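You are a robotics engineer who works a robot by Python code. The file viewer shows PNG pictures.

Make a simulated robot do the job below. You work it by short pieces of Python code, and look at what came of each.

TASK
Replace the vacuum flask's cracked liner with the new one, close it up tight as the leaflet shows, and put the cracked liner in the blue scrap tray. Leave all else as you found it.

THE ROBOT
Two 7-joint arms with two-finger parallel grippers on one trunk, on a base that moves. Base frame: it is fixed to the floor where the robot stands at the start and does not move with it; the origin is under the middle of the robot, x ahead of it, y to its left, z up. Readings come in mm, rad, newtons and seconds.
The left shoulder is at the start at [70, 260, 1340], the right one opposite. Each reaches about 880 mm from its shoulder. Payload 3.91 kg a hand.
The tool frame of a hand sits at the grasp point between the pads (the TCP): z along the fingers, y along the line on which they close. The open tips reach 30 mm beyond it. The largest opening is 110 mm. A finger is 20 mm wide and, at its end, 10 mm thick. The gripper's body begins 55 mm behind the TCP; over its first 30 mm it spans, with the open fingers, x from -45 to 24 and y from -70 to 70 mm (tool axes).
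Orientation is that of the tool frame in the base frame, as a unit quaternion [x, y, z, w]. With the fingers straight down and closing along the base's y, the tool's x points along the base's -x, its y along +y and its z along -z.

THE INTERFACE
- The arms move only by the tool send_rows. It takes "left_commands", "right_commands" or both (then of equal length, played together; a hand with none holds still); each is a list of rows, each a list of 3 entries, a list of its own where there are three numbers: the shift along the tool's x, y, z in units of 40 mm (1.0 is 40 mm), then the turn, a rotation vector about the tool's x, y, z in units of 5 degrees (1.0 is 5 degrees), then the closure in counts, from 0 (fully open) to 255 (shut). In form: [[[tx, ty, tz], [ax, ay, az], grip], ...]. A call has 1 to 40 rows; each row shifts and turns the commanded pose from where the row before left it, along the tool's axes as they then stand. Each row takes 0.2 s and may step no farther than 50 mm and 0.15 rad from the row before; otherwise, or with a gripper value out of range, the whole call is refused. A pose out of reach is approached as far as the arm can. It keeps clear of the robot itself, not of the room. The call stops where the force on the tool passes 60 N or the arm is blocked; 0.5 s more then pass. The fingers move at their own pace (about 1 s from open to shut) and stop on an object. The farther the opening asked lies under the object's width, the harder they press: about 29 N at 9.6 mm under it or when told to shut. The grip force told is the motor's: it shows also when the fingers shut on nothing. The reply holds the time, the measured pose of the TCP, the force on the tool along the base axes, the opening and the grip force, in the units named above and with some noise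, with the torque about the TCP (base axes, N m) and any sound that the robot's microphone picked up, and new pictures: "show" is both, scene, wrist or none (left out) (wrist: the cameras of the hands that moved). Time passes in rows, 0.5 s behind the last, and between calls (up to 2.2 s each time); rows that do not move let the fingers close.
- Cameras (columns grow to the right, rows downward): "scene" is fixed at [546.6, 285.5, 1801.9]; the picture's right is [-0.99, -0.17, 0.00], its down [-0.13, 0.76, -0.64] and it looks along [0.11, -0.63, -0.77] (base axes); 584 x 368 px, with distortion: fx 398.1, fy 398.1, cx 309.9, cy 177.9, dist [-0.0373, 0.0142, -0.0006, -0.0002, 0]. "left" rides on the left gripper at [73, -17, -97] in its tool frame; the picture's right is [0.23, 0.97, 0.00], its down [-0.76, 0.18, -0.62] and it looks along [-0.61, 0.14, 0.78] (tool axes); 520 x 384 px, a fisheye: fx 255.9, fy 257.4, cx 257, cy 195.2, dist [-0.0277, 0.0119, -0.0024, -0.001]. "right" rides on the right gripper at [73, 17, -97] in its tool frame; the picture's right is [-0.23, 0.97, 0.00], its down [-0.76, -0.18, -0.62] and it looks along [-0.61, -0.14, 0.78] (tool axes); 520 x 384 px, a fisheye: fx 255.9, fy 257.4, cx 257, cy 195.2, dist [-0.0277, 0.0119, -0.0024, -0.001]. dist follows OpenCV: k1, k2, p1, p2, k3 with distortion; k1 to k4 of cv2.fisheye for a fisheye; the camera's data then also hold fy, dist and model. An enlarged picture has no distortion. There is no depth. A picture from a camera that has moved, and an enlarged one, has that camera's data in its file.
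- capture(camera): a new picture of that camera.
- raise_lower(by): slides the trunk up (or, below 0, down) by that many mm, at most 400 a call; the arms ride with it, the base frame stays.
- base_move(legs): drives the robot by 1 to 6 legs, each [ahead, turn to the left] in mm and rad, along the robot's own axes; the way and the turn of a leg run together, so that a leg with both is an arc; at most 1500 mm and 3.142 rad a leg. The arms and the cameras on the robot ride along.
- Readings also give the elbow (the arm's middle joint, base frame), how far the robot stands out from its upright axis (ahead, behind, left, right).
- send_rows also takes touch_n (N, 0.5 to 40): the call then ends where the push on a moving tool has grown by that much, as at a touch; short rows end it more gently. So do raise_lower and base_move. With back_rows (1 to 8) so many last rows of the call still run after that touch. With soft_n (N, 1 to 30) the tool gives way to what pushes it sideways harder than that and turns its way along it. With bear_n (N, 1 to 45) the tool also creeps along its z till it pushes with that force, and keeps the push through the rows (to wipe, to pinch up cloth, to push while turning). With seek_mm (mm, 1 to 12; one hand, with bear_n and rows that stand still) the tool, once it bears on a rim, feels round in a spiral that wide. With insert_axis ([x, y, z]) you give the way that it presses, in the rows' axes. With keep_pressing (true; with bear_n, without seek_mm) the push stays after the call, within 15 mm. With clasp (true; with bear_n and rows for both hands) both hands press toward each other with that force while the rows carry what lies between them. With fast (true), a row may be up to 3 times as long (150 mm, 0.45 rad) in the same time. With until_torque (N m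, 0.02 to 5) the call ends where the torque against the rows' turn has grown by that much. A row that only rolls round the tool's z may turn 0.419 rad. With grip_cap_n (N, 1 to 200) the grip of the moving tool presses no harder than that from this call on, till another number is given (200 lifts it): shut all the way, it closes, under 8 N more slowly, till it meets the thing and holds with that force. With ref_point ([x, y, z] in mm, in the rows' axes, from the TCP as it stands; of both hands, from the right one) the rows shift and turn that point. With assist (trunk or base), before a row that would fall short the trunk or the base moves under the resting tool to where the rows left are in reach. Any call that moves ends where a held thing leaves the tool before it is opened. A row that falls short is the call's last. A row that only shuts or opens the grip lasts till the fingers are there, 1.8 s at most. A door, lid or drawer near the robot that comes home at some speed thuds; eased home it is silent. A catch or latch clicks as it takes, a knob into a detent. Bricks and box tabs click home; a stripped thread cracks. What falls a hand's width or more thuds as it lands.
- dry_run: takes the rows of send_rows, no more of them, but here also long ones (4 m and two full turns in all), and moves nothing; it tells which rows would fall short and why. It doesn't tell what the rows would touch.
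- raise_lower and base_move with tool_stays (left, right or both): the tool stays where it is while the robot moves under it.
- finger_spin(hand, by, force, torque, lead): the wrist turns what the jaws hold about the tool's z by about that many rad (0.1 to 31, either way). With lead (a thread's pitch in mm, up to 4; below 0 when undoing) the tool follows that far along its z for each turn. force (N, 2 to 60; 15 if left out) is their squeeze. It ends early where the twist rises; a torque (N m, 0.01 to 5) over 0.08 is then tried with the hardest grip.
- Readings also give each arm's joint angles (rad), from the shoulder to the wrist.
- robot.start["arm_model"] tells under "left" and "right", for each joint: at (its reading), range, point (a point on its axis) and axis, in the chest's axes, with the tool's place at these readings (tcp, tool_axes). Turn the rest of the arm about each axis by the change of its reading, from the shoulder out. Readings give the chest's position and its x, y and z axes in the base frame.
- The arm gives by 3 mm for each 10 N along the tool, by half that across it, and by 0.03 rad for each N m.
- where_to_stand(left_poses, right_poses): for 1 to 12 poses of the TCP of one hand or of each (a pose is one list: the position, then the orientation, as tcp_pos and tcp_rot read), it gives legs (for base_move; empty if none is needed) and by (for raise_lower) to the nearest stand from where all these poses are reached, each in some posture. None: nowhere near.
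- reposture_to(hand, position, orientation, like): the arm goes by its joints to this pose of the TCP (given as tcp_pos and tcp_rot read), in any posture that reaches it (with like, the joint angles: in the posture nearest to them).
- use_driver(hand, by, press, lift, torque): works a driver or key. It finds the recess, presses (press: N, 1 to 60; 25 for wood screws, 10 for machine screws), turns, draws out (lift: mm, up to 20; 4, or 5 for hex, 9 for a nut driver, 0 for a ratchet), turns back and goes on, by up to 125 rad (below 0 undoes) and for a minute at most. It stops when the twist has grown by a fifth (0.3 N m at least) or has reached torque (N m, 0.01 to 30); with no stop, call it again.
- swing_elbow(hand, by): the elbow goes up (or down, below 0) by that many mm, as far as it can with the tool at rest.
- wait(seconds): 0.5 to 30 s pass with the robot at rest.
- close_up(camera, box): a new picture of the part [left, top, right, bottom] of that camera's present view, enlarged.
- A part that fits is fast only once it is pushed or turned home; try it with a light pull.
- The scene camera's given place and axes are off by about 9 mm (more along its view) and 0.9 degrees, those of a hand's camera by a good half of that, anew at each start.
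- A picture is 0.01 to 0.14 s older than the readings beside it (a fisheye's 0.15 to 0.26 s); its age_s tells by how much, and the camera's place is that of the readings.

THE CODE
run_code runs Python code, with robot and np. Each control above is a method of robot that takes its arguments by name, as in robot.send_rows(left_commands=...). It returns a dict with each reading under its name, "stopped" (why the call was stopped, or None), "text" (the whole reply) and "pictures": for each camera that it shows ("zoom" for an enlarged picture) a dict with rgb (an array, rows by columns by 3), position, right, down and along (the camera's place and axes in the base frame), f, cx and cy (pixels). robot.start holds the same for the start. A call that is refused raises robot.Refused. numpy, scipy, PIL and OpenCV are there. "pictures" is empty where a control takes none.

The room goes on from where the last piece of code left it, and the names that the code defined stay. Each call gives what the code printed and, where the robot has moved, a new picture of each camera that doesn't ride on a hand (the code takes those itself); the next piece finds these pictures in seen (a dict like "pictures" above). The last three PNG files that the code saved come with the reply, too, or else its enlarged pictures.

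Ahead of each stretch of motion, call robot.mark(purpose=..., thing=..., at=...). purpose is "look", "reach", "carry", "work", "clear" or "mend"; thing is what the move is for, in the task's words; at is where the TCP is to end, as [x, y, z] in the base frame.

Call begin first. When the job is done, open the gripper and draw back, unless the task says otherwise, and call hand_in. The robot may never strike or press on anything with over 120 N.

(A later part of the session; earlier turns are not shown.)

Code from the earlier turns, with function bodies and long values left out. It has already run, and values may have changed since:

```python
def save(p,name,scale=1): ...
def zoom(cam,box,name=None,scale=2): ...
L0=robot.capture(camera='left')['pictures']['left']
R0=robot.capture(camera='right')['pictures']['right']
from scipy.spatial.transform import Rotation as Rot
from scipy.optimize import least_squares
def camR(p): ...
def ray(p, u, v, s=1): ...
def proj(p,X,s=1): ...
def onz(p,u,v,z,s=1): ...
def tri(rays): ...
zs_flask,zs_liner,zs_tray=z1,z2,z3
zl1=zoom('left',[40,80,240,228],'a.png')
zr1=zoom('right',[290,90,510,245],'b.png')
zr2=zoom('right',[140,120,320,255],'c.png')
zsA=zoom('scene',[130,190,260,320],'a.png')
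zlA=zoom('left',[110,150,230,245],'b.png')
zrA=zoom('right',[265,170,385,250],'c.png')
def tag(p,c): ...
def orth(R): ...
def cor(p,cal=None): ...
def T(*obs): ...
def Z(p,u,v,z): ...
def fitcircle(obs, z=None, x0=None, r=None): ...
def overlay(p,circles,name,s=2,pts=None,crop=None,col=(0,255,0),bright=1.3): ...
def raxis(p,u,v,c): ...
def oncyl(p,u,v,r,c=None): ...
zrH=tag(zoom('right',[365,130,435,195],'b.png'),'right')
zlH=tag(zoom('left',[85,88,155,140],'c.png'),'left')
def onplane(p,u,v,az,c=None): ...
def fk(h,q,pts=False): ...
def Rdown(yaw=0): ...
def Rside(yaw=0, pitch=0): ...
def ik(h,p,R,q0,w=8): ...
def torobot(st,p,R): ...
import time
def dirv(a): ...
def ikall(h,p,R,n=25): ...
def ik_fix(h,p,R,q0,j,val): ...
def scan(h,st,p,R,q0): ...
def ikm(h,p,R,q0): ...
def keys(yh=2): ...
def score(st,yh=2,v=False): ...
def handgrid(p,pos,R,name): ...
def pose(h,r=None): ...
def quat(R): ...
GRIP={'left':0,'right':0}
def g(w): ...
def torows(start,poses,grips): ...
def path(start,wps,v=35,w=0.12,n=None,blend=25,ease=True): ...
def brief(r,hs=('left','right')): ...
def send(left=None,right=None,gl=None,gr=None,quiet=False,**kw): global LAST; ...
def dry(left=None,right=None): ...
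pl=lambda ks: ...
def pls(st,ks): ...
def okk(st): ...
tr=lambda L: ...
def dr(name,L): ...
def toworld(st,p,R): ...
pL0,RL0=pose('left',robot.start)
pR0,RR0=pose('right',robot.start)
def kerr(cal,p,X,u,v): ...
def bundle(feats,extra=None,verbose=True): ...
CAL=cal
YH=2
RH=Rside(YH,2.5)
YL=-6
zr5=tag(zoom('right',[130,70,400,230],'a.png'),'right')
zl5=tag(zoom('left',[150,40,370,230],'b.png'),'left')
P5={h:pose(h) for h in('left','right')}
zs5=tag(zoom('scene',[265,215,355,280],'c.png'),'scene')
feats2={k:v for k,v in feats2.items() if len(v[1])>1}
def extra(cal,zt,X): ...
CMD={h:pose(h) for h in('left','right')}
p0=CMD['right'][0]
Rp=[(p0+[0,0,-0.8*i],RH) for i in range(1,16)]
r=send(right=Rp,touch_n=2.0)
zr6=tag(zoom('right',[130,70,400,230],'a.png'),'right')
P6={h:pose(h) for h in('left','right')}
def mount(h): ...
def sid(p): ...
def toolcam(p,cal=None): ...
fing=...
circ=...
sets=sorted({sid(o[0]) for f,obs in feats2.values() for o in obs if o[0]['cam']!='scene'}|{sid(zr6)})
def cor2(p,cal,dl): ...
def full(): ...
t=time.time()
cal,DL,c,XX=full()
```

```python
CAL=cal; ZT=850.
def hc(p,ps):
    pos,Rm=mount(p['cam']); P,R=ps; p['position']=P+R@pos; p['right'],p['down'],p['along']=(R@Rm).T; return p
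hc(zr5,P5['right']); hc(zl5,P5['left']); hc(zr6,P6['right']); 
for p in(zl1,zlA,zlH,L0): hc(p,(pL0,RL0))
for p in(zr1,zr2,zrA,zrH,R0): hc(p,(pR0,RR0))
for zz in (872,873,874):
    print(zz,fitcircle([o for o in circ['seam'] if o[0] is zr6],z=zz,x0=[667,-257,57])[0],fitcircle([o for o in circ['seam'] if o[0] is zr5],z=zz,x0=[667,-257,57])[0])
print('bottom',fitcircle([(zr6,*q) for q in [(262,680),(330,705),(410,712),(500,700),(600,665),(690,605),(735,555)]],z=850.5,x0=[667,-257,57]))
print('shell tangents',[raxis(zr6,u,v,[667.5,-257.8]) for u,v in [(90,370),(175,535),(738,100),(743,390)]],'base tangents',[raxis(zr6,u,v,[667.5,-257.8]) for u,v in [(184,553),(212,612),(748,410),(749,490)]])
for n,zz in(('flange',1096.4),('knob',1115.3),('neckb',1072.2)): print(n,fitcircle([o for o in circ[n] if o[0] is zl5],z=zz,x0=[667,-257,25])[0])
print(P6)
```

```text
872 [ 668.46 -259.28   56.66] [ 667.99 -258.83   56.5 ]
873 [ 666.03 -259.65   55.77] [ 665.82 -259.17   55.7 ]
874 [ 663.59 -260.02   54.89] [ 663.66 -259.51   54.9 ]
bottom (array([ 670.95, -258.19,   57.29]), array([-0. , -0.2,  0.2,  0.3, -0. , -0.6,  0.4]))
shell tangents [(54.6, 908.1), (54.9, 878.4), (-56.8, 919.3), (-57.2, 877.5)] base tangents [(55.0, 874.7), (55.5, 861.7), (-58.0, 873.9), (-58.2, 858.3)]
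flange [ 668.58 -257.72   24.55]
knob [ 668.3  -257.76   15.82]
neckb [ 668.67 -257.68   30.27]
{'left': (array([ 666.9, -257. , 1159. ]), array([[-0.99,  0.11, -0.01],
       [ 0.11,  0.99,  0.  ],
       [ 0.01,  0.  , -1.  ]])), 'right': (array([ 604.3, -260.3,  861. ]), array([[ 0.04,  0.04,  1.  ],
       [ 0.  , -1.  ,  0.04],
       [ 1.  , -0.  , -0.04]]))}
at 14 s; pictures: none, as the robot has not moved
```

```python
Cf=np.array([668.3,-258.6,0])
ph=Cf-49.5*dirv(YH)+[0,0,861.7]
p0=CMD['right'][0]
Rp=[(p0+(ph-p0)*f+[0,0,(1-f)*0.7],RH) for f in (0.15,0.4,0.65,0.85,1,1)]
pk=np.array([668.4,-257.9,1129.5])
Lp=path(CMD['left'],[(pk,Rdown(YL))],n=6)
robot.mark(purpose='reach',thing="vacuum flask's base and stopper",at=ph.tolist())
r=send(left=Lp,right=Rp,gl=g(46),gr=0,touch_n=5)
if not r['stopped']:
    r=send(right=[CMD['right']],gr=255)
def shot(h,box,name,s=2):
    z=tag(zoom(h,box,name,s),h)
    return hc(z,pose(h)) if h!='scene' else z
zr7=shot('right',[130,70,400,230],'a.png'); zl7=shot('left',[150,60,370,250],'b.png'); brief(r)
```

```text
t 15.4 stopped None
  left [ 667.1 -258.6 1128.2] F [0.2, -0.4, -0.3] M [-0.02, -0.01, 0.03] w 45.6 gf 0.1 q [ 2.09  0.02 -2.13  1.84 -0.92  0.37 -2.59]
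  right [ 619.1 -259.6  861.5] F [0.1, 1.0, 0.3] M [0.02, -0.01, -0.04] w 110.0 gf 0.1 q [ 0.26  0.21 -1.59  1.42  1.05 -0.09 -2.7 ]
  > left joints allow a turn about the tool's z of: [0.524, -5.585]
  > right joints allow a turn about the tool's z of: [5.585, -0.349]
t 16.5 stopped None
  right [ 618.8 -259.7  861.3] F [-0.7, 0.8, 0.3] M [0.0, 0.03, -0.04] w 100.6 gf 28.1 q [ 0.26  0.21 -1.59  1.42  1.05 -0.09 -2.7 ]
  > right joints allow a turn about the tool's z of: [5.585, -0.349]
t 16.5 stopped None
  left [ 667.1 -258.7 1128.3] F [0.7, 0.0, -0.4] M [0.0, 0.01, -0.01] w 45.6 gf 0.1 q [ 2.09  0.02 -2.13  1.84 -0.92  0.37 -2.59]
  right [ 618.8 -259.7  861.3] F [-0.7, 0.8, 0.3] M [0.0, 0.03, -0.04] w 100.6 gf 28.1 q [ 0.26  0.21 -1.59  1.42  1.05 -0.09 -2.7 ]
  > right joints allow a turn about the tool's z of: [5.585, -0.349]
at 17 s; pictures: scene, a.png, b.png
```

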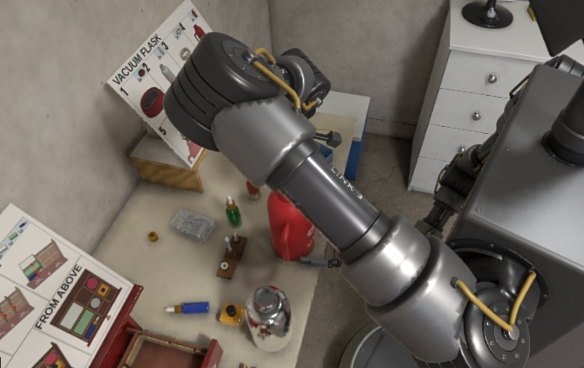

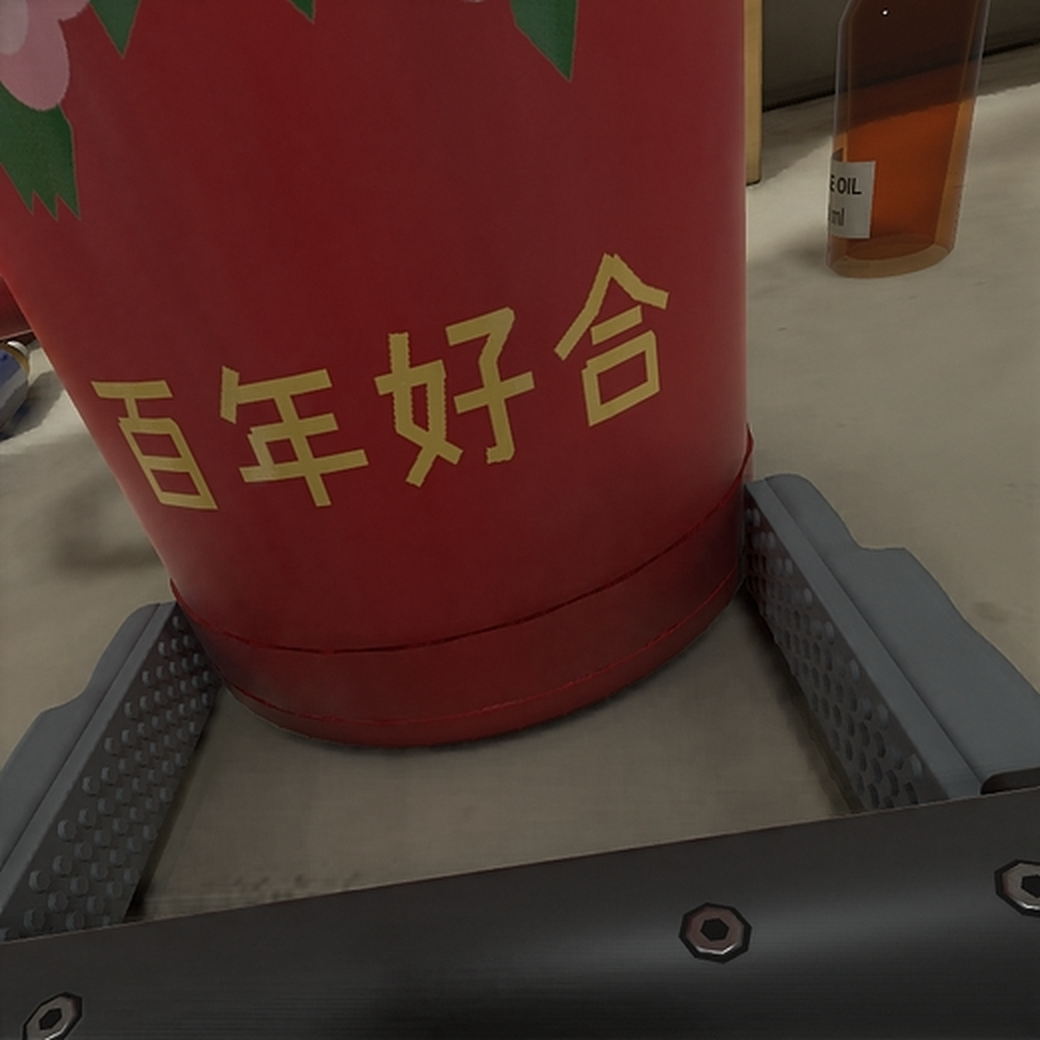

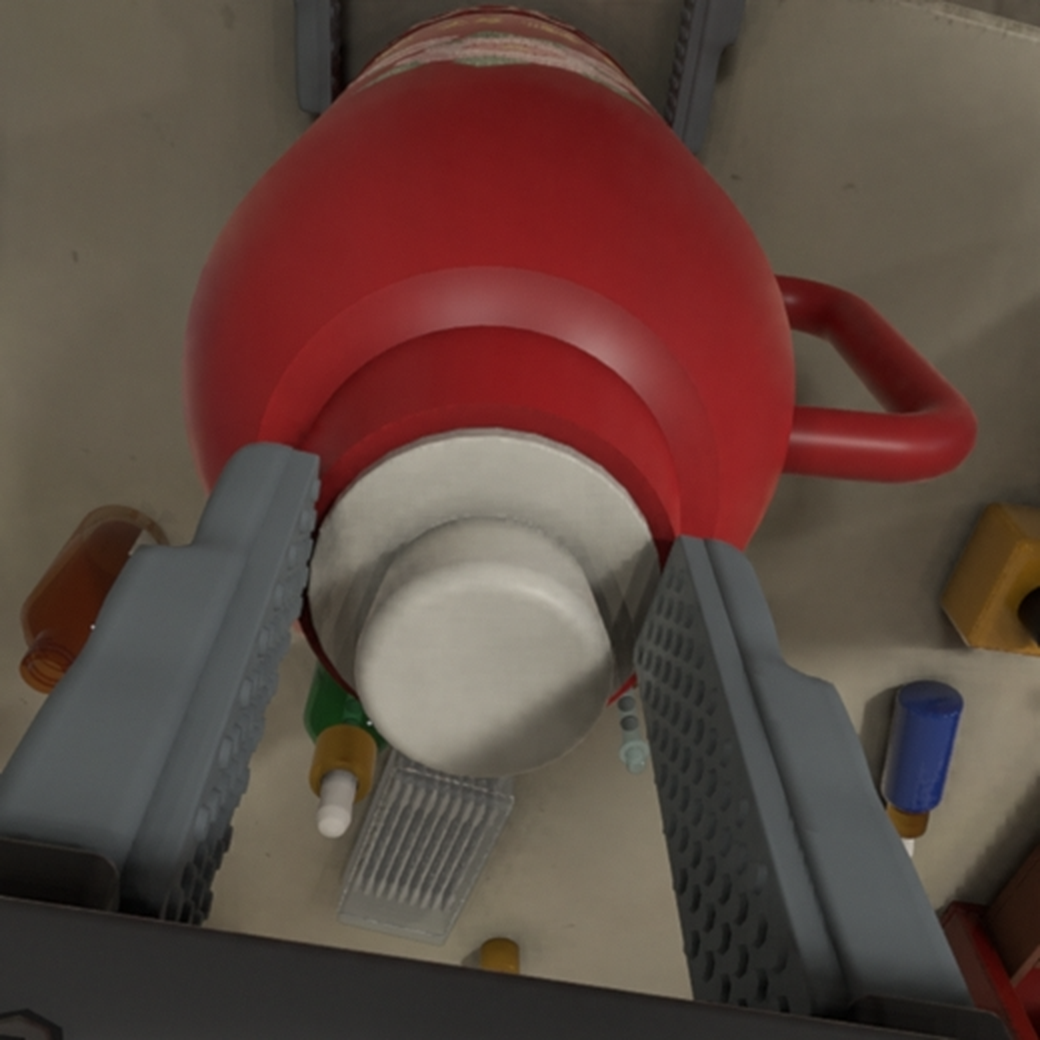

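```python
so7=[(zr7,*q) for q in [(172,587),(200,620),(260,643),(340,651),(440,642),(550,609),(650,562),(720,506),(750,458)]]
print('seam',fitcircle(so7,z=872,x0=[667,-257,57]))
print('flange',fitcircle([(zl7,*q) for q in [(312,560),(345,490),(410,442),(490,429),(570,447),(630,495),(658,555),(325,650)]],z=1096.4,x0=[667,-257,25]))
print('knob',fitcircle([(zl7,*q) for q in [(355,665),(375,725),(425,765),(485,777),(545,762),(595,718),(613,660)]],z=1115.3,x0=[667,-257,25]))
print('neckb',fitcircle([(zl7,*q) for q in [(303,440),(350,375),(420,335),(490,325),(570,342),(640,398),(676,470)]],z=1072.2,x0=[667,-257,25]))
a,b=Z(zl7,795,440,1024),Z(zl7,950,440,1022); print(a,b,np.degrees(np.arctan2(*(b-a)[1::-1])))
a,b=Z(zl5,742,505,1024),Z(zl5,868,520,1022); print(a,b,np.degrees(np.arctan2(*(b-a)[1::-1])))
```

```text
seam (array([ 674.64, -258.27,   56.48]), array([ 0. , -0. , -0.2,  0.1,  0.4, -0.2, -0.1, -0.1,  0.1]))
flange (array([ 673.87, -258.19,   24.22]), array([-0.3, -0.2,  0.1,  0. ,  0.2,  0. , -0.2,  0.3]))
knob (array([ 673.78, -258.3 ,   15.7 ]), array([-0.1, -0.1,  0.2,  0.2, -0.2, -0.4,  0.3]))
neckb (array([ 674.65, -258.4 ,   30.21]), array([ 0.1, -0.1, -0. , -0. ,  0.2, -0.1,  0. ]))
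[ 673.19 -197.4  1024.  ] [ 670.02 -165.81 1022.  ] 95.72483664294458
[ 676.05 -197.41 1024.  ] [ 676.47 -166.04 1022.  ] 89.23278224404942
at 17 s; pictures: none, as the robot has not moved
```

```python
pl_,_=pose('left'); off=np.array([674.0,-258.3,1129.0])-pl_
pk=CMD['left'][0]+off
robot.mark(purpose='reach',thing="flask's stopper",at=[674.,-258.3,1129.])
Lp=path(CMD['left'],[(pk,Rdown(YL))],n=2,ease=False)
r=send(left=Lp+[Lp[-1]],gl=[g(44),g(42),255]); brief(r)
zr8=shot('right',[130,70,400,230],'a.png'); zl8=shot('left',[150,60,370,250],'b.png')
```

```text
t 17.8 stopped None
  left [ 675.2 -259.1 1130.8] F [-0.2, 0.4, -0.3] M [0.04, 0.02, 0.01] w 31.5 gf 29.1 q [ 2.09  0.02 -2.14  1.83 -0.92  0.37 -2.61]
  > left joints allow a turn about the tool's z of: [0.524, -5.76]
t 17.8 stopped None
  left [ 675.2 -259.1 1130.8] F [-0.2, 0.4, -0.3] M [0.04, 0.02, 0.01] w 31.5 gf 29.1 q [ 2.09  0.02 -2.14  1.83 -0.92  0.37 -2.61]
  right [ 618.8 -259.8  861.3] F [-0.2, 0.2, 1.2] M [0.05, 0.01, 0.01] w 100.6 gf 28.4 q [ 0.26  0.21 -1.59  1.42  1.05 -0.09 -2.7 ]
  > left joints allow a turn about the tool's z of: [0.524, -5.76]
at 18 s; pictures: scene, a.png, b.png
```

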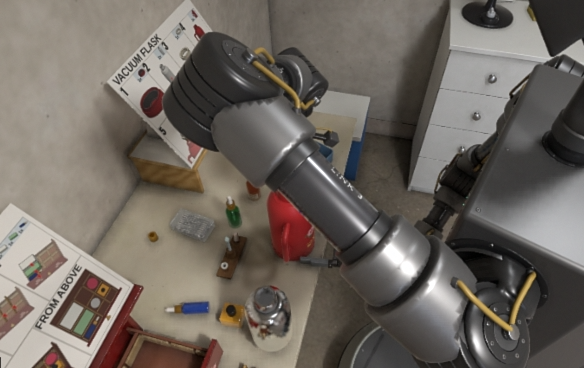

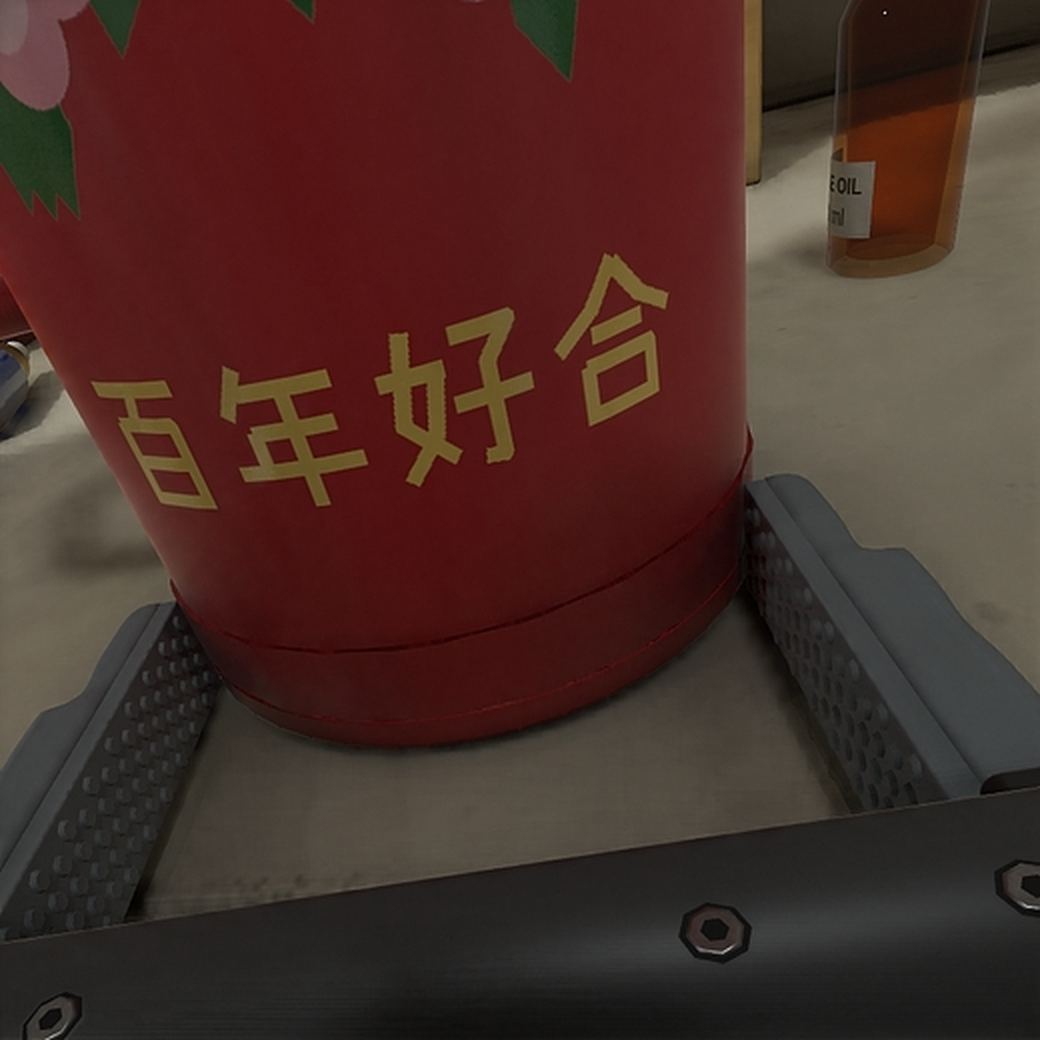

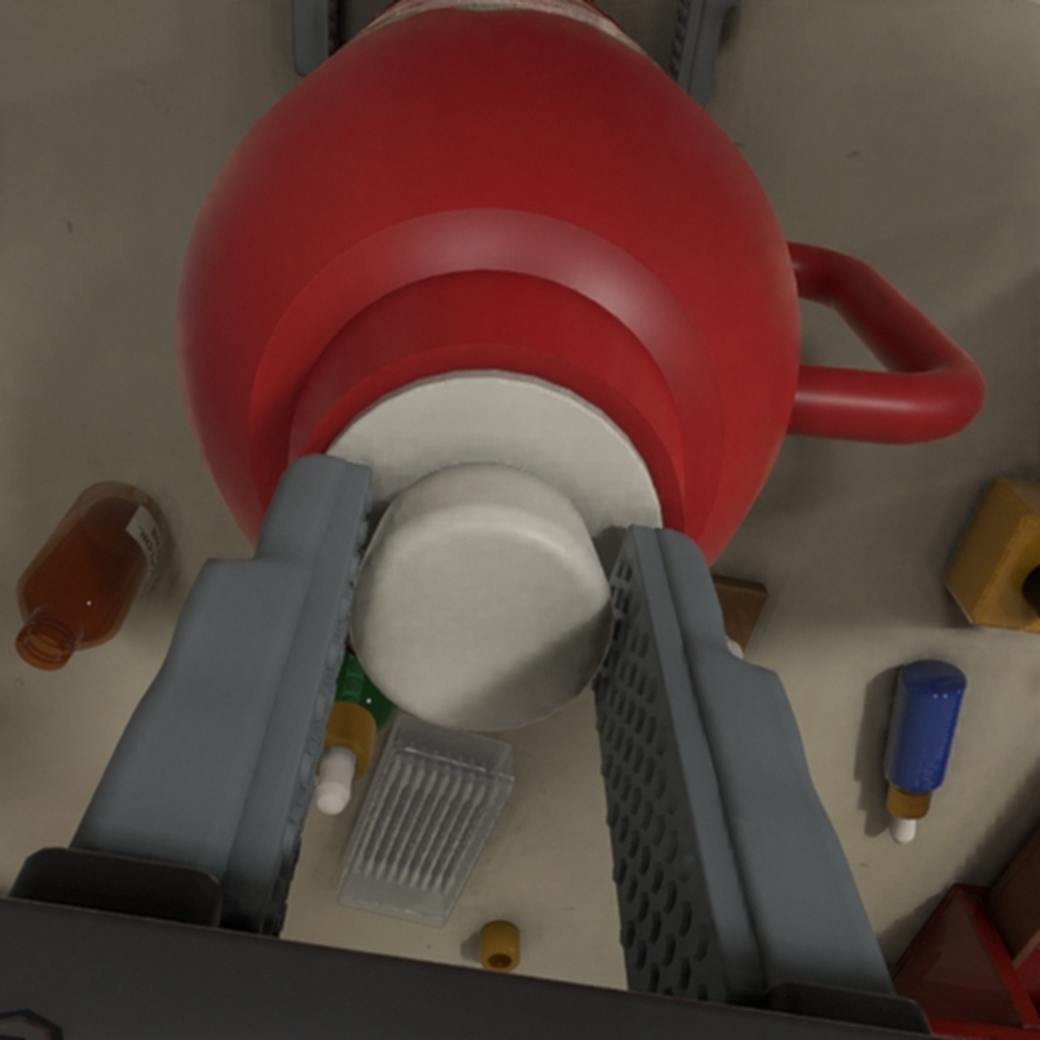

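```python
p0,R0_=CMD['left']; PSTOP=p0.copy()
robot.mark(purpose='work',thing="flask's stopper",at=(p0+[0,0,20]).tolist())
Lp=[(p0+[0,0,d],R0_) for d in (1,2.5,4,6,8,10,13,16,20)]
r=send(left=Lp,touch_n=18); brief(r)
zr9=shot('right',[130,70,400,230],'a.png'); zl9=shot('left',[150,60,370,250],'b.png')
```

```text
t 20.0 stopped None
  left [ 675.7 -257.9 1151. ] F [-0.1, -0.4, -0.1] M [-0.05, -0.01, -0.02] w 31.5 gf 29.4 q [ 2.13  0.03 -2.12  1.82 -0.93  0.42 -2.62]
  > left joints allow a turn about the tool's z of: [0.524, -5.76]
t 20.0 stopped None
  left [ 675.7 -257.9 1151. ] F [-0.1, -0.4, -0.1] M [-0.05, -0.01, -0.02] w 31.5 gf 29.4 q [ 2.13  0.03 -2.12  1.82 -0.93  0.42 -2.62]
  right [ 618.8 -259.8  861.3] F [-0.9, 0.0, 1.0] M [0.02, 0.05, 0.09] w 100.6 gf 28.9 q [ 0.26  0.21 -1.59  1.42  1.05 -0.09 -2.7 ]
  > left joints allow a turn about the tool's z of: [0.524, -5.76]
at 20 s; pictures: scene, a.png, b.png
```

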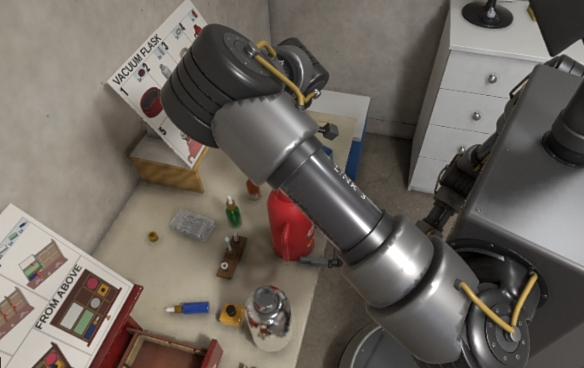

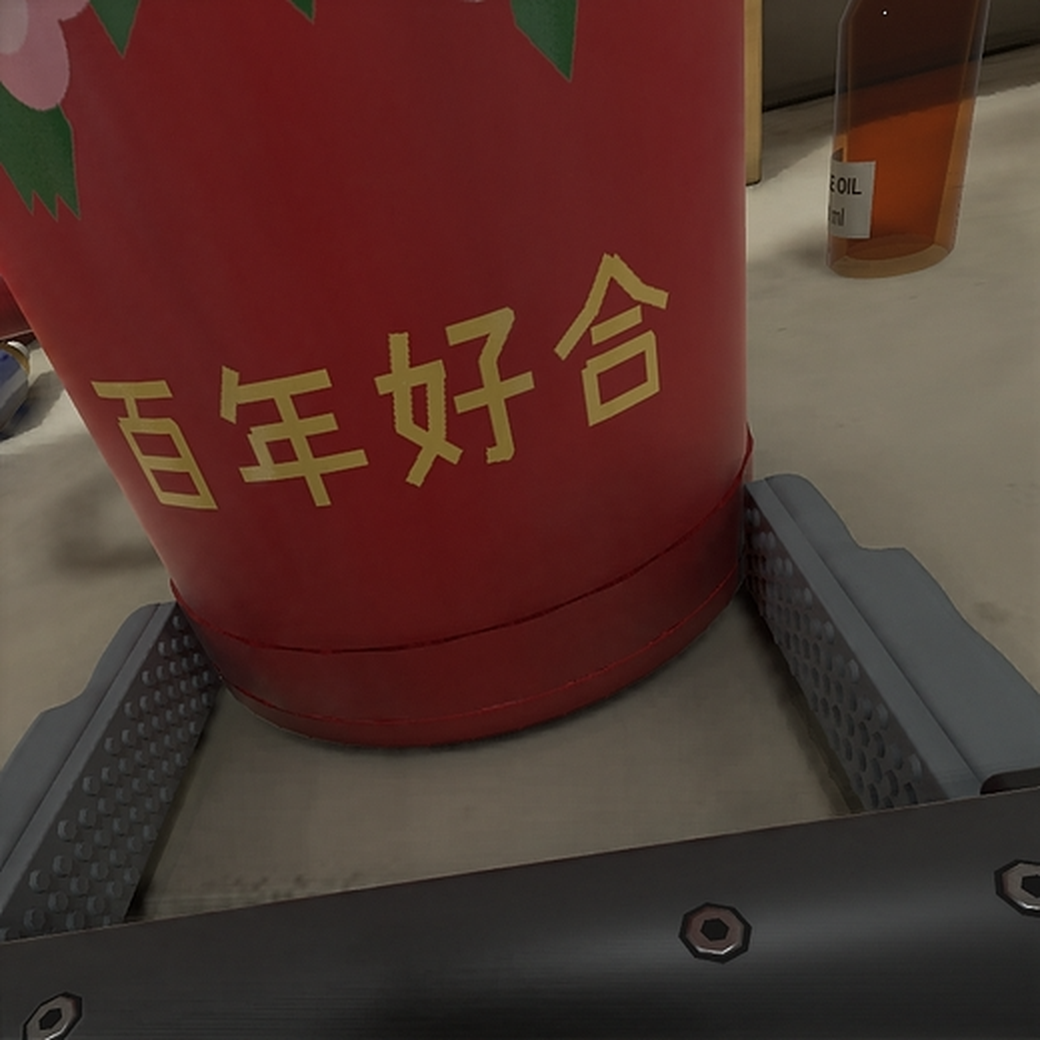

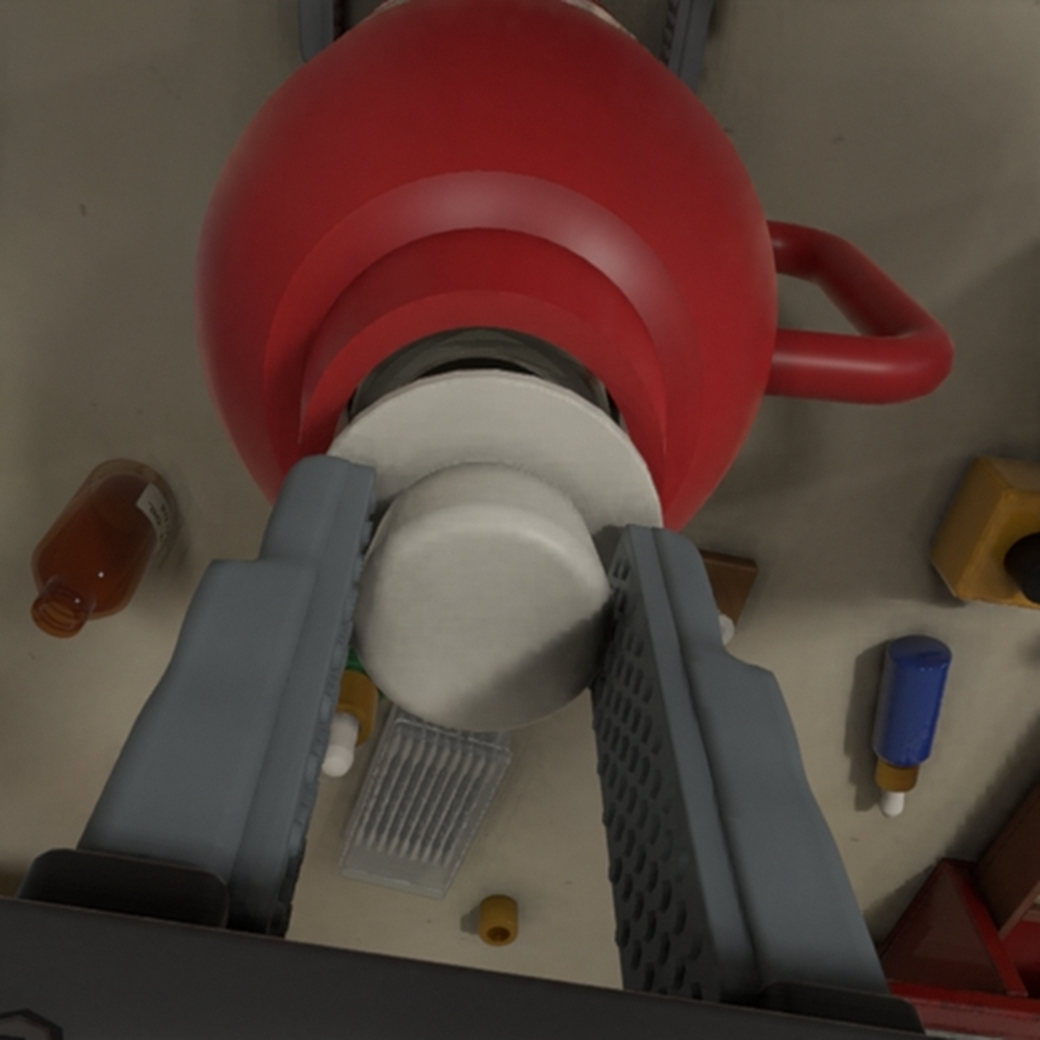

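```python
print('stand',[Z(zsA,u,v,861) for u,v in [(711,484),(793,500),(880,268)]],'yellow',[Z(zs_liner,u,v,890) for u,v in [(215,230),(377,258),(335,400),(172,368)]])
p0,R0_=CMD['left']; RPK=Rdown(-14); PK=np.array([762.,-108.,0])
robot.mark(purpose='carry',thing="flask's stopper",at=[762.,-108.,930.])
Lp=path(CMD['left'],[(np.array([p0[0],p0[1],1205.]),R0_),(PK+[-15,-25,1195],RPK),(PK+[0,0,1120],RPK),(PK+[0,0,975],RPK)],v=38,blend=30)
dry(left=Lp)
r=send(left=Lp); print(r['left_elbow'])
zs10=shot('scene',[190,190,330,340],'a.png'); zl10=shot('left',[100,20,420,260],'b.png'); zr10=shot('right',[0,30,200,180],'c.png')
```

```text
stand [array([ 844.68, -128.19,  861.  ]), array([ 806.81, -126.57,  861.  ]), array([ 799.49, -247.16,  861.  ])] yellow [array([796.42, -51.14, 890.  ]), array([748.9, -50.5, 890. ]), array([749.84,  -9.93, 890.  ]), array([796.64, -11.35, 890.  ])]
left hand would fall short: row 12, 14 (row 12: joint 3, 7 at its end (1 is at the shoulder); short by 12.0 mm and 0.017 rad; another posture of the arm reaches the last pose; with assist the robot looks for a place from which the rows are in reach)
t 22.9 stopped None
  left [ 757.7 -112.3 1021. ] F [-0.9, -0.1, -0.2] M [0.03, 0.03, 0.01] w 31.5 gf 29.4 q [ 1.99  0.27 -2.55  1.92 -0.65  0.13 -3.01]
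  > left hand out of reach, approached as far as the arm can: row 12 (row 12: joint 3, 7 at its end (1 is at the shoulder); short by 12.0 mm and 0.017 rad)
  > left joints allow a turn about the tool's z of: [0.0, -6.109]
[750.0, 36.3, 1466.0]
at 23 s; pictures: scene, a.png, b.png, c.png
```

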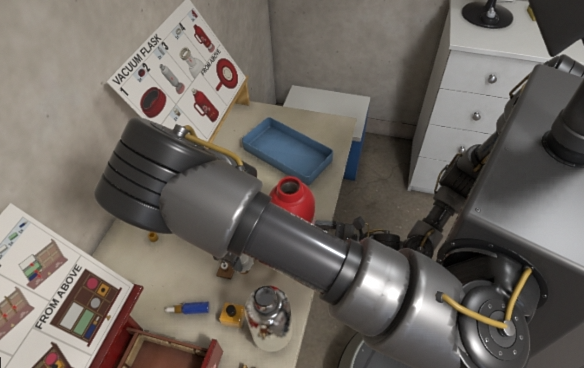

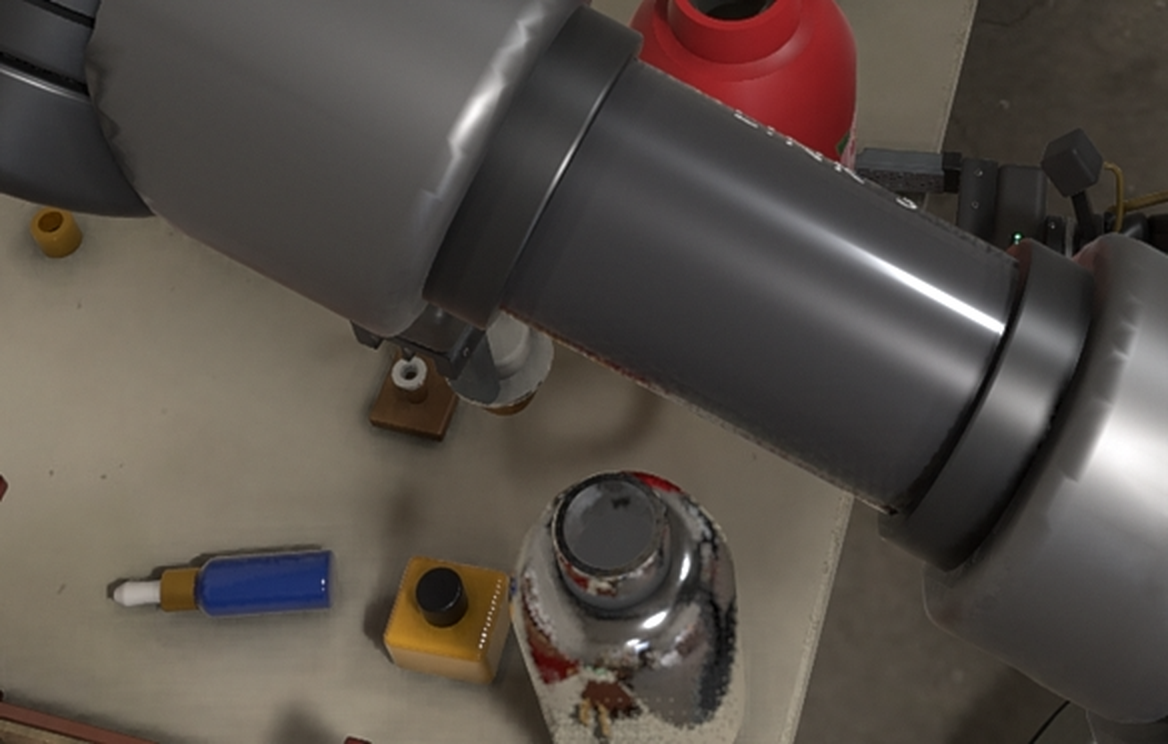

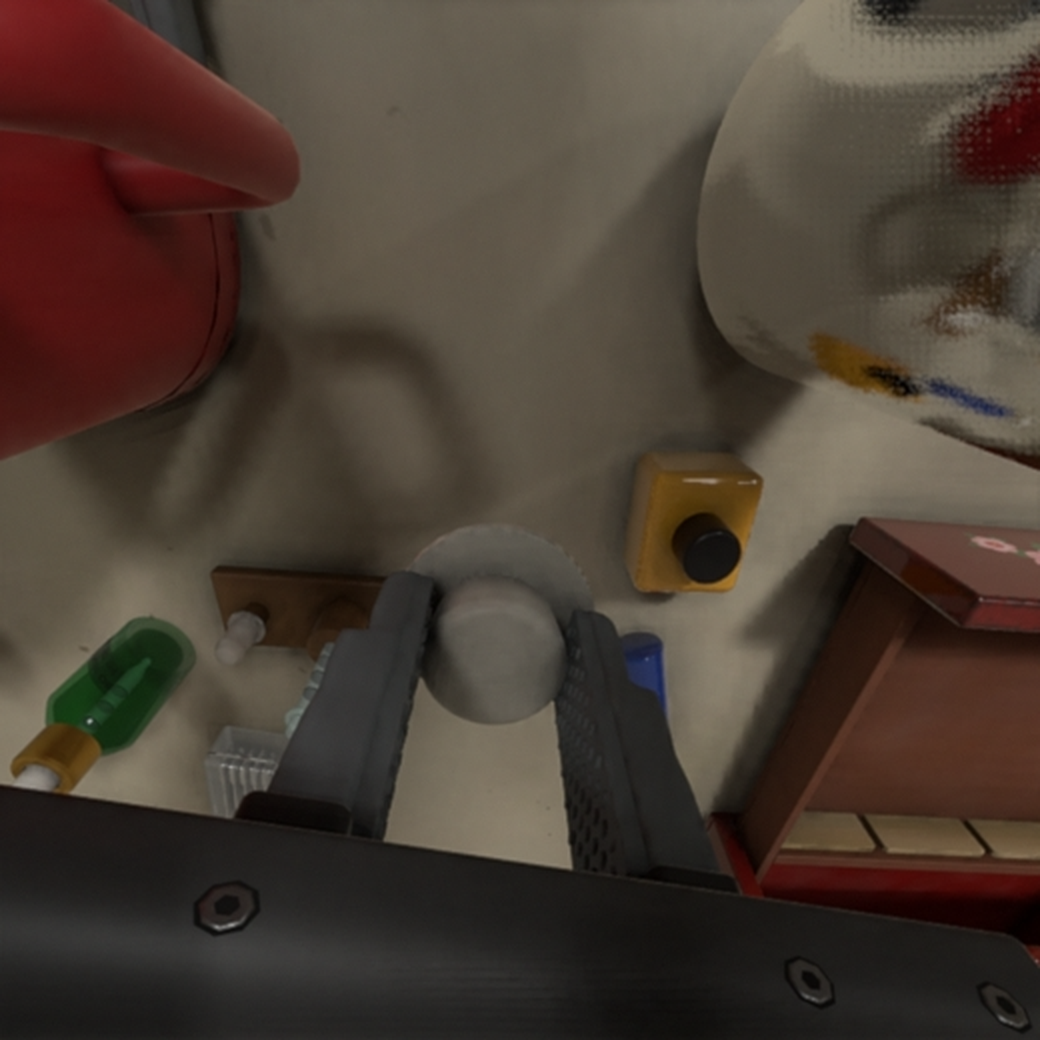

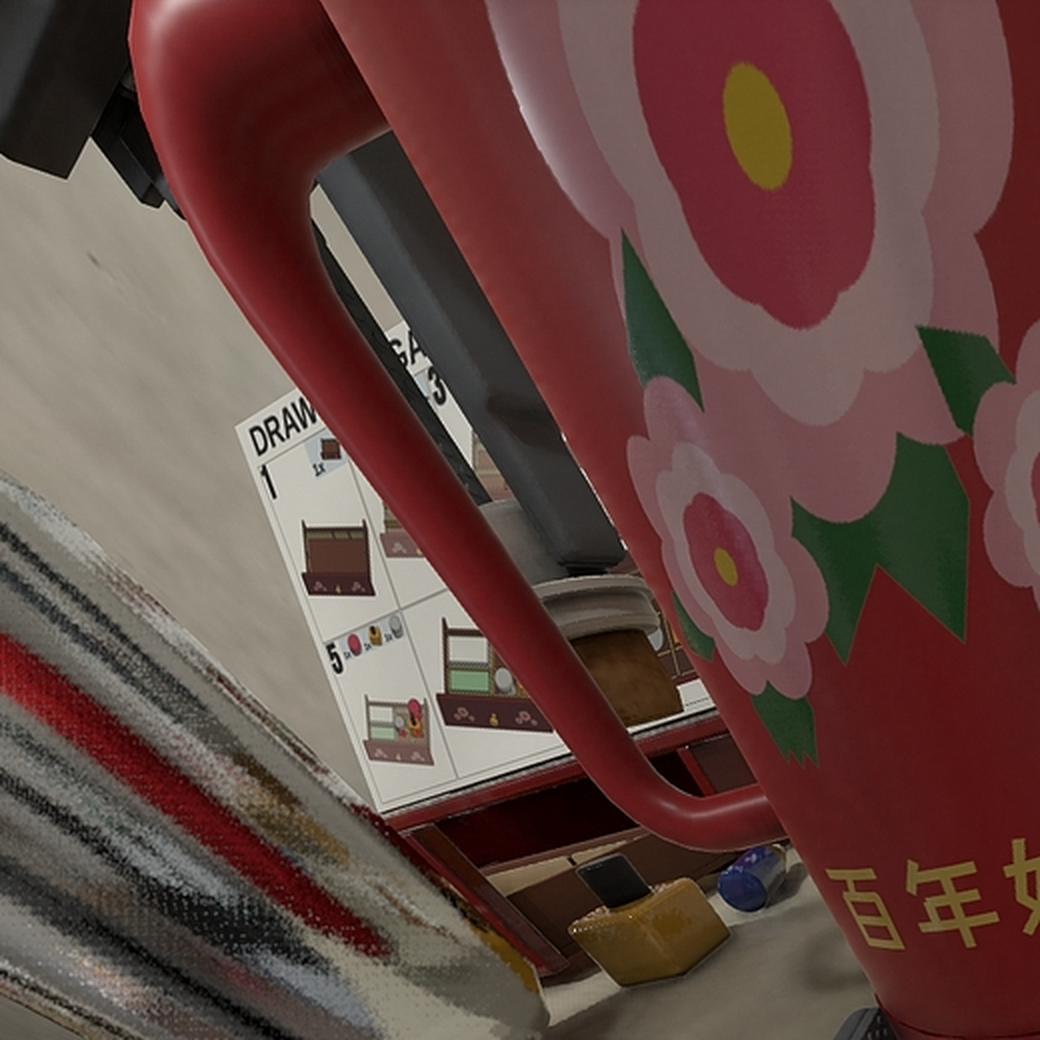

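```python
CMD['left']=pose('left'); pl_,Rl_=CMD['left']; print(Rl_)
c=(pl_+Rl_@[0,0,70])[:2]
print('cork',[raxis(zr10,u,v,c) for u,v in [(682,712),(647,632),(655,615),(640,578)]], oncyl(zr10,640,724,14,c))
print('handle tip',[raxis(zl10,300,165,[674,-258.3])], onplane(zl10,300,165,91,[674,-258.3]))
def dtext(left=None,right=None):
    a={}
    if left: a['left_commands']=torows(CMD['left'],left,[GRIP['left']]*len(left))
    if right: a['right_commands']=torows(CMD['right'],right,[GRIP['right']]*len(right))
    return robot.dry_run(**a)['text']
for yaw in(-8,-4,0,4,8):
    print(yaw,dtext(left=path(CMD['left'],[(np.array([762,-102,985.]),Rdown(yaw)),(np.array([762,-102,920.]),Rdown(yaw))],v=25))[:150])
```

```text
[[-0.97  0.24  0.  ]
 [ 0.24  0.97  0.01]
 [-0.    0.01 -1.  ]]
cork [(-14.8, 948.5), (-18.7, 972.0), (-24.1, 975.7), (-25.8, 985.2)] [ 746.34 -119.62  947.74]
handle tip [(-40.8, 593.0)] (101.5, 925.6)
-8 every row is in reach
-4 every row is in reach
0 every row is in reach
4 every row is in reach
8 every row is in reach
at 23 s; pictures: scene
```

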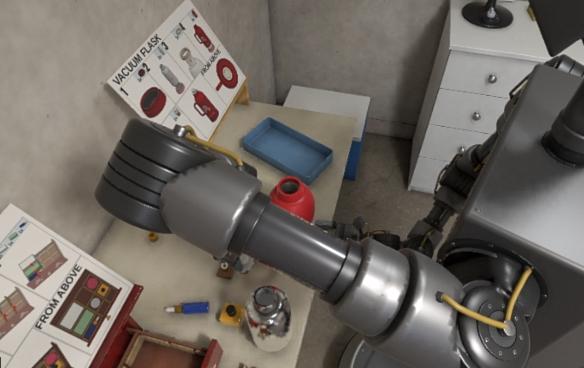

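```python
def go(left=None,right=None,**kw):
    t=dtext(left,right)
    if 'every row is in reach' not in t: raise RuntimeError(t)
    return send(left=left,right=right,**kw)
RPK=Rdown(-5); PK=np.array([762.,-103.,0])
robot.mark(purpose='carry',thing="flask's stopper",at=[762.,-103.,923.])
r=go(left=path(CMD['left'],[(PK+[0,0,985],RPK),(PK+[0,0,929],RPK)],v=24))
r=go(left=[(PK+[0,0,929-1.5*i],RPK) for i in range(1,8)],touch_n=2)
zr11=shot('right',[40,70,160,170],'c.png'); zl11=shot('left',[100,20,420,260],'b.png')
```

```text
t 24.5 stopped None
  left [762.2 -99.1 930.9] F [0.1, -0.3, 0.0] M [-0.01, 0.03, -0.01] w 31.5 gf 28.7 q [ 1.71  0.36 -2.42  1.78 -0.76 -0.03 -3.01]
  > left joints allow a turn about the tool's z of: [0.0, -6.109]
t 26.9 stopped stopped in row 7 (left hand): the force on the tool changed by as much as was asked; the commanded pose now lies on the row's line, as far along as the tool got
  left [763.2 -99.2 920.7] F [0.0, 0.2, 0.8] M [-0.01, 0.02, 0.02] w 31.5 gf 29.2 q [ 1.69  0.35 -2.44  1.76 -0.74 -0.04 -3.01]
  > left joints allow a turn about the tool's z of: [0.0, -6.283]
  > stopped in row 7 (left hand): the force on the tool changed by as much as was asked; the commanded pose now lies on the row's line, as far along as the tool got
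at 27 s; pictures: scene, c.png, b.png
```

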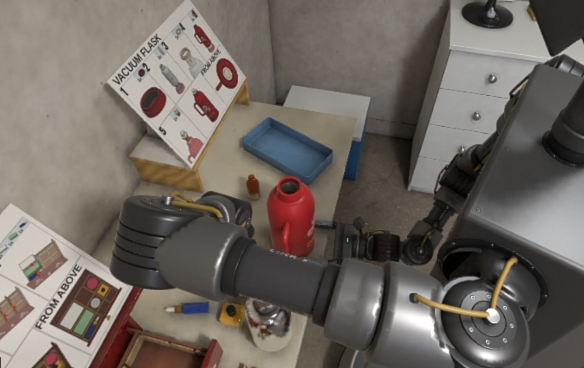

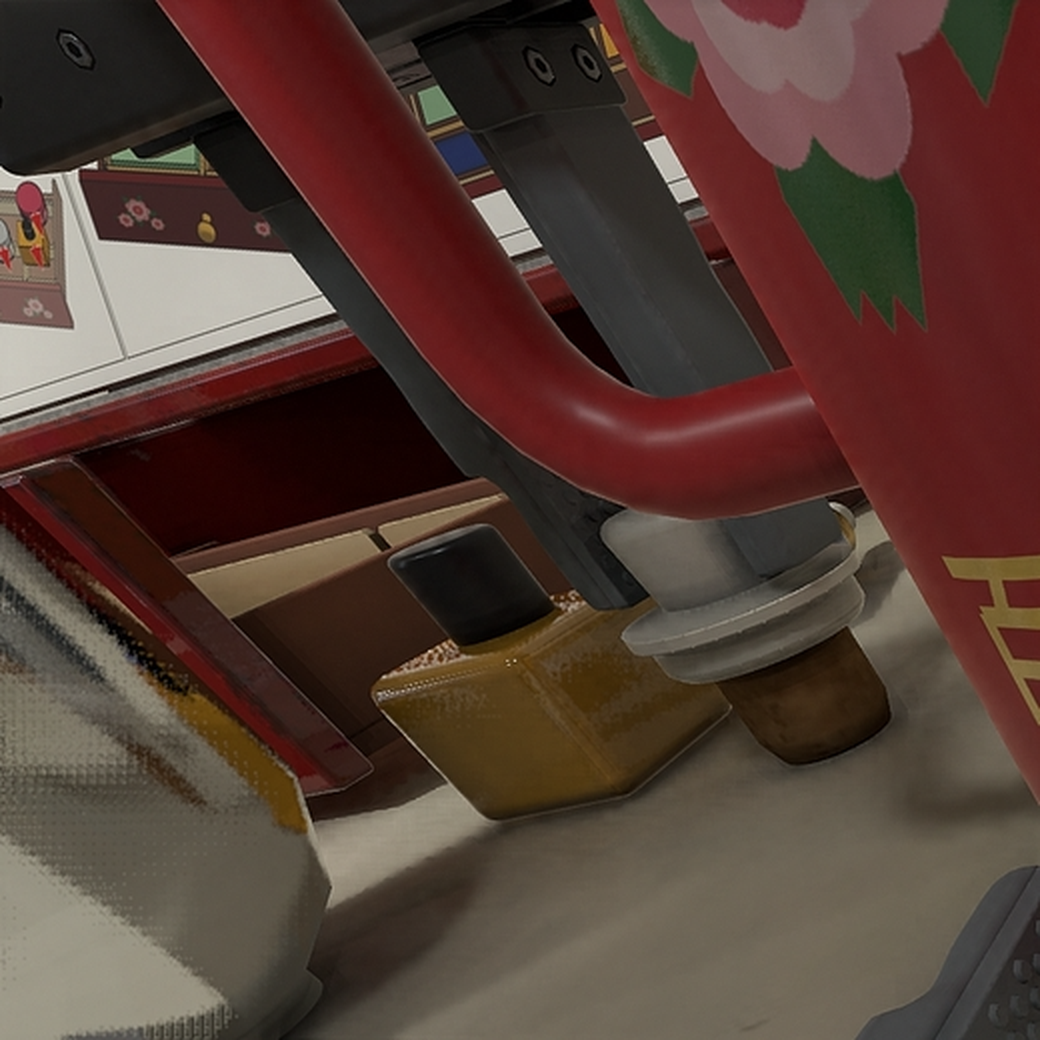

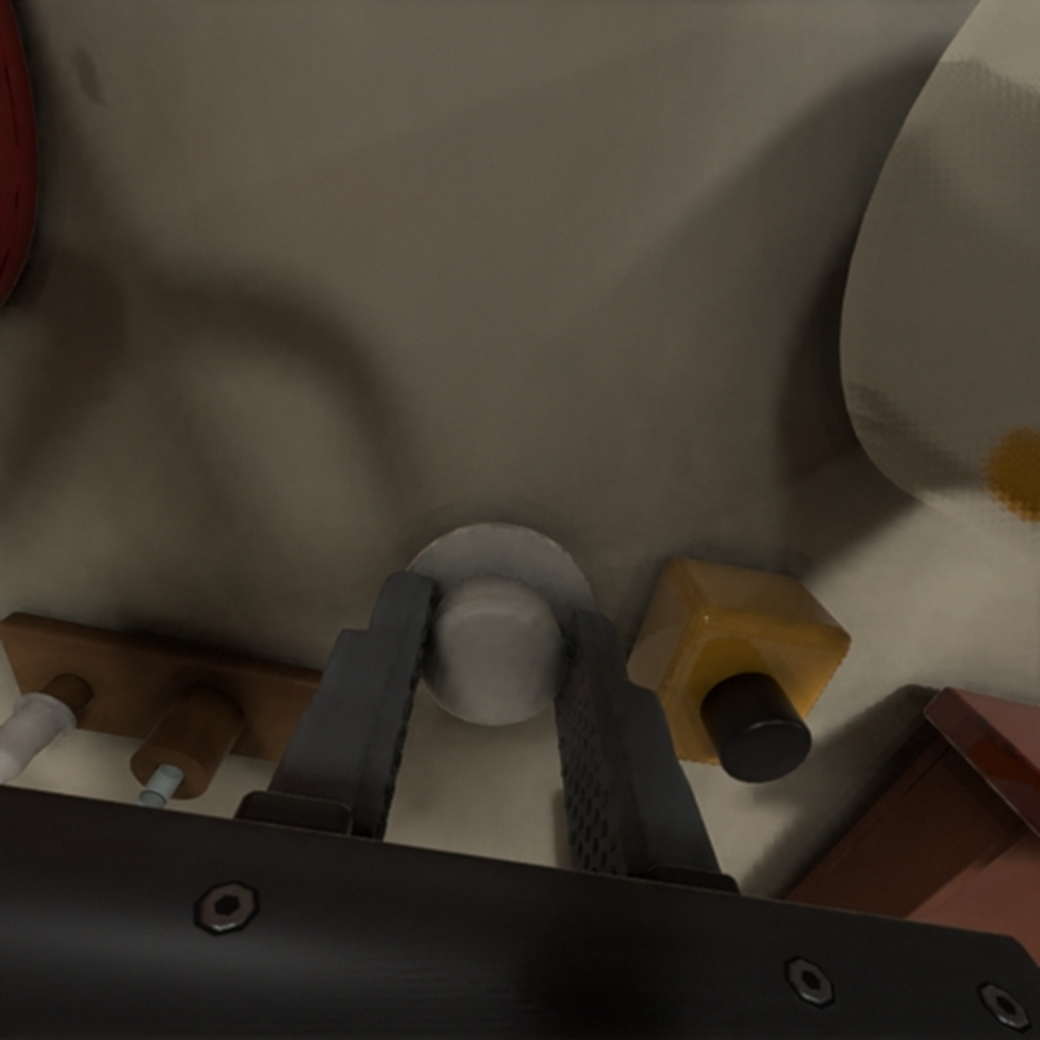

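```python
STOP_PARK=(CMD['left'][0].copy(),CMD['left'][1].copy())
p0,R0_=CMD['left']
robot.mark(purpose='clear',thing="flask's stopper",at=(p0+[0,0,40]).tolist())
r=go(left=[(p0,R0_)]+[(p0+[0,0,d],RPK) for d in (3,12,28)],gl=g(45))
zr12=shot('right',[40,70,160,170],'c.png')
YL=1; CF=np.array([674.2,-258.3,0])
robot.mark(purpose='reach',thing="flask's shell",at=[674.2,-258.3,1105.])
Lp=path(CMD['left'],[(p0*[1,1,0]+[0,0,1040],Rdown(-3)),(p0*[1,1,0]+[-15,-15,1150],Rdown(0)),(CF+[0,0,1165],Rdown(YL)),(CF+[0,0,1135],Rdown(YL))],v=38,blend=35)
r=go(left=Lp,gl=[g(45)]*4+[g(78)])
zl13=shot('left',[150,60,370,250],'b.png')
```

```text
t 28.5 stopped None
  left [763.8 -98.3 947.8] F [0.9, -1.1, 0.6] M [0.02, 0.0, 0.01] w 45.4 gf 0.0 q [ 1.73  0.38 -2.38  1.8  -0.81 -0.02 -3.01]
  > left joints allow a turn about the tool's z of: [0.0, -6.109]
t 31.5 stopped None
  left [ 674.8 -259.8 1133.5] F [0.1, -0.5, 0.1] M [0.0, 0.02, 0.02] w 78.2 gf 0.1 q [ 2.02  0.05 -2.04  1.81 -1.05  0.35 -2.52]
  > left joints allow a turn about the tool's z of: [0.524, -5.585]
at 31 s; pictures: scene, c.png, b.png
```

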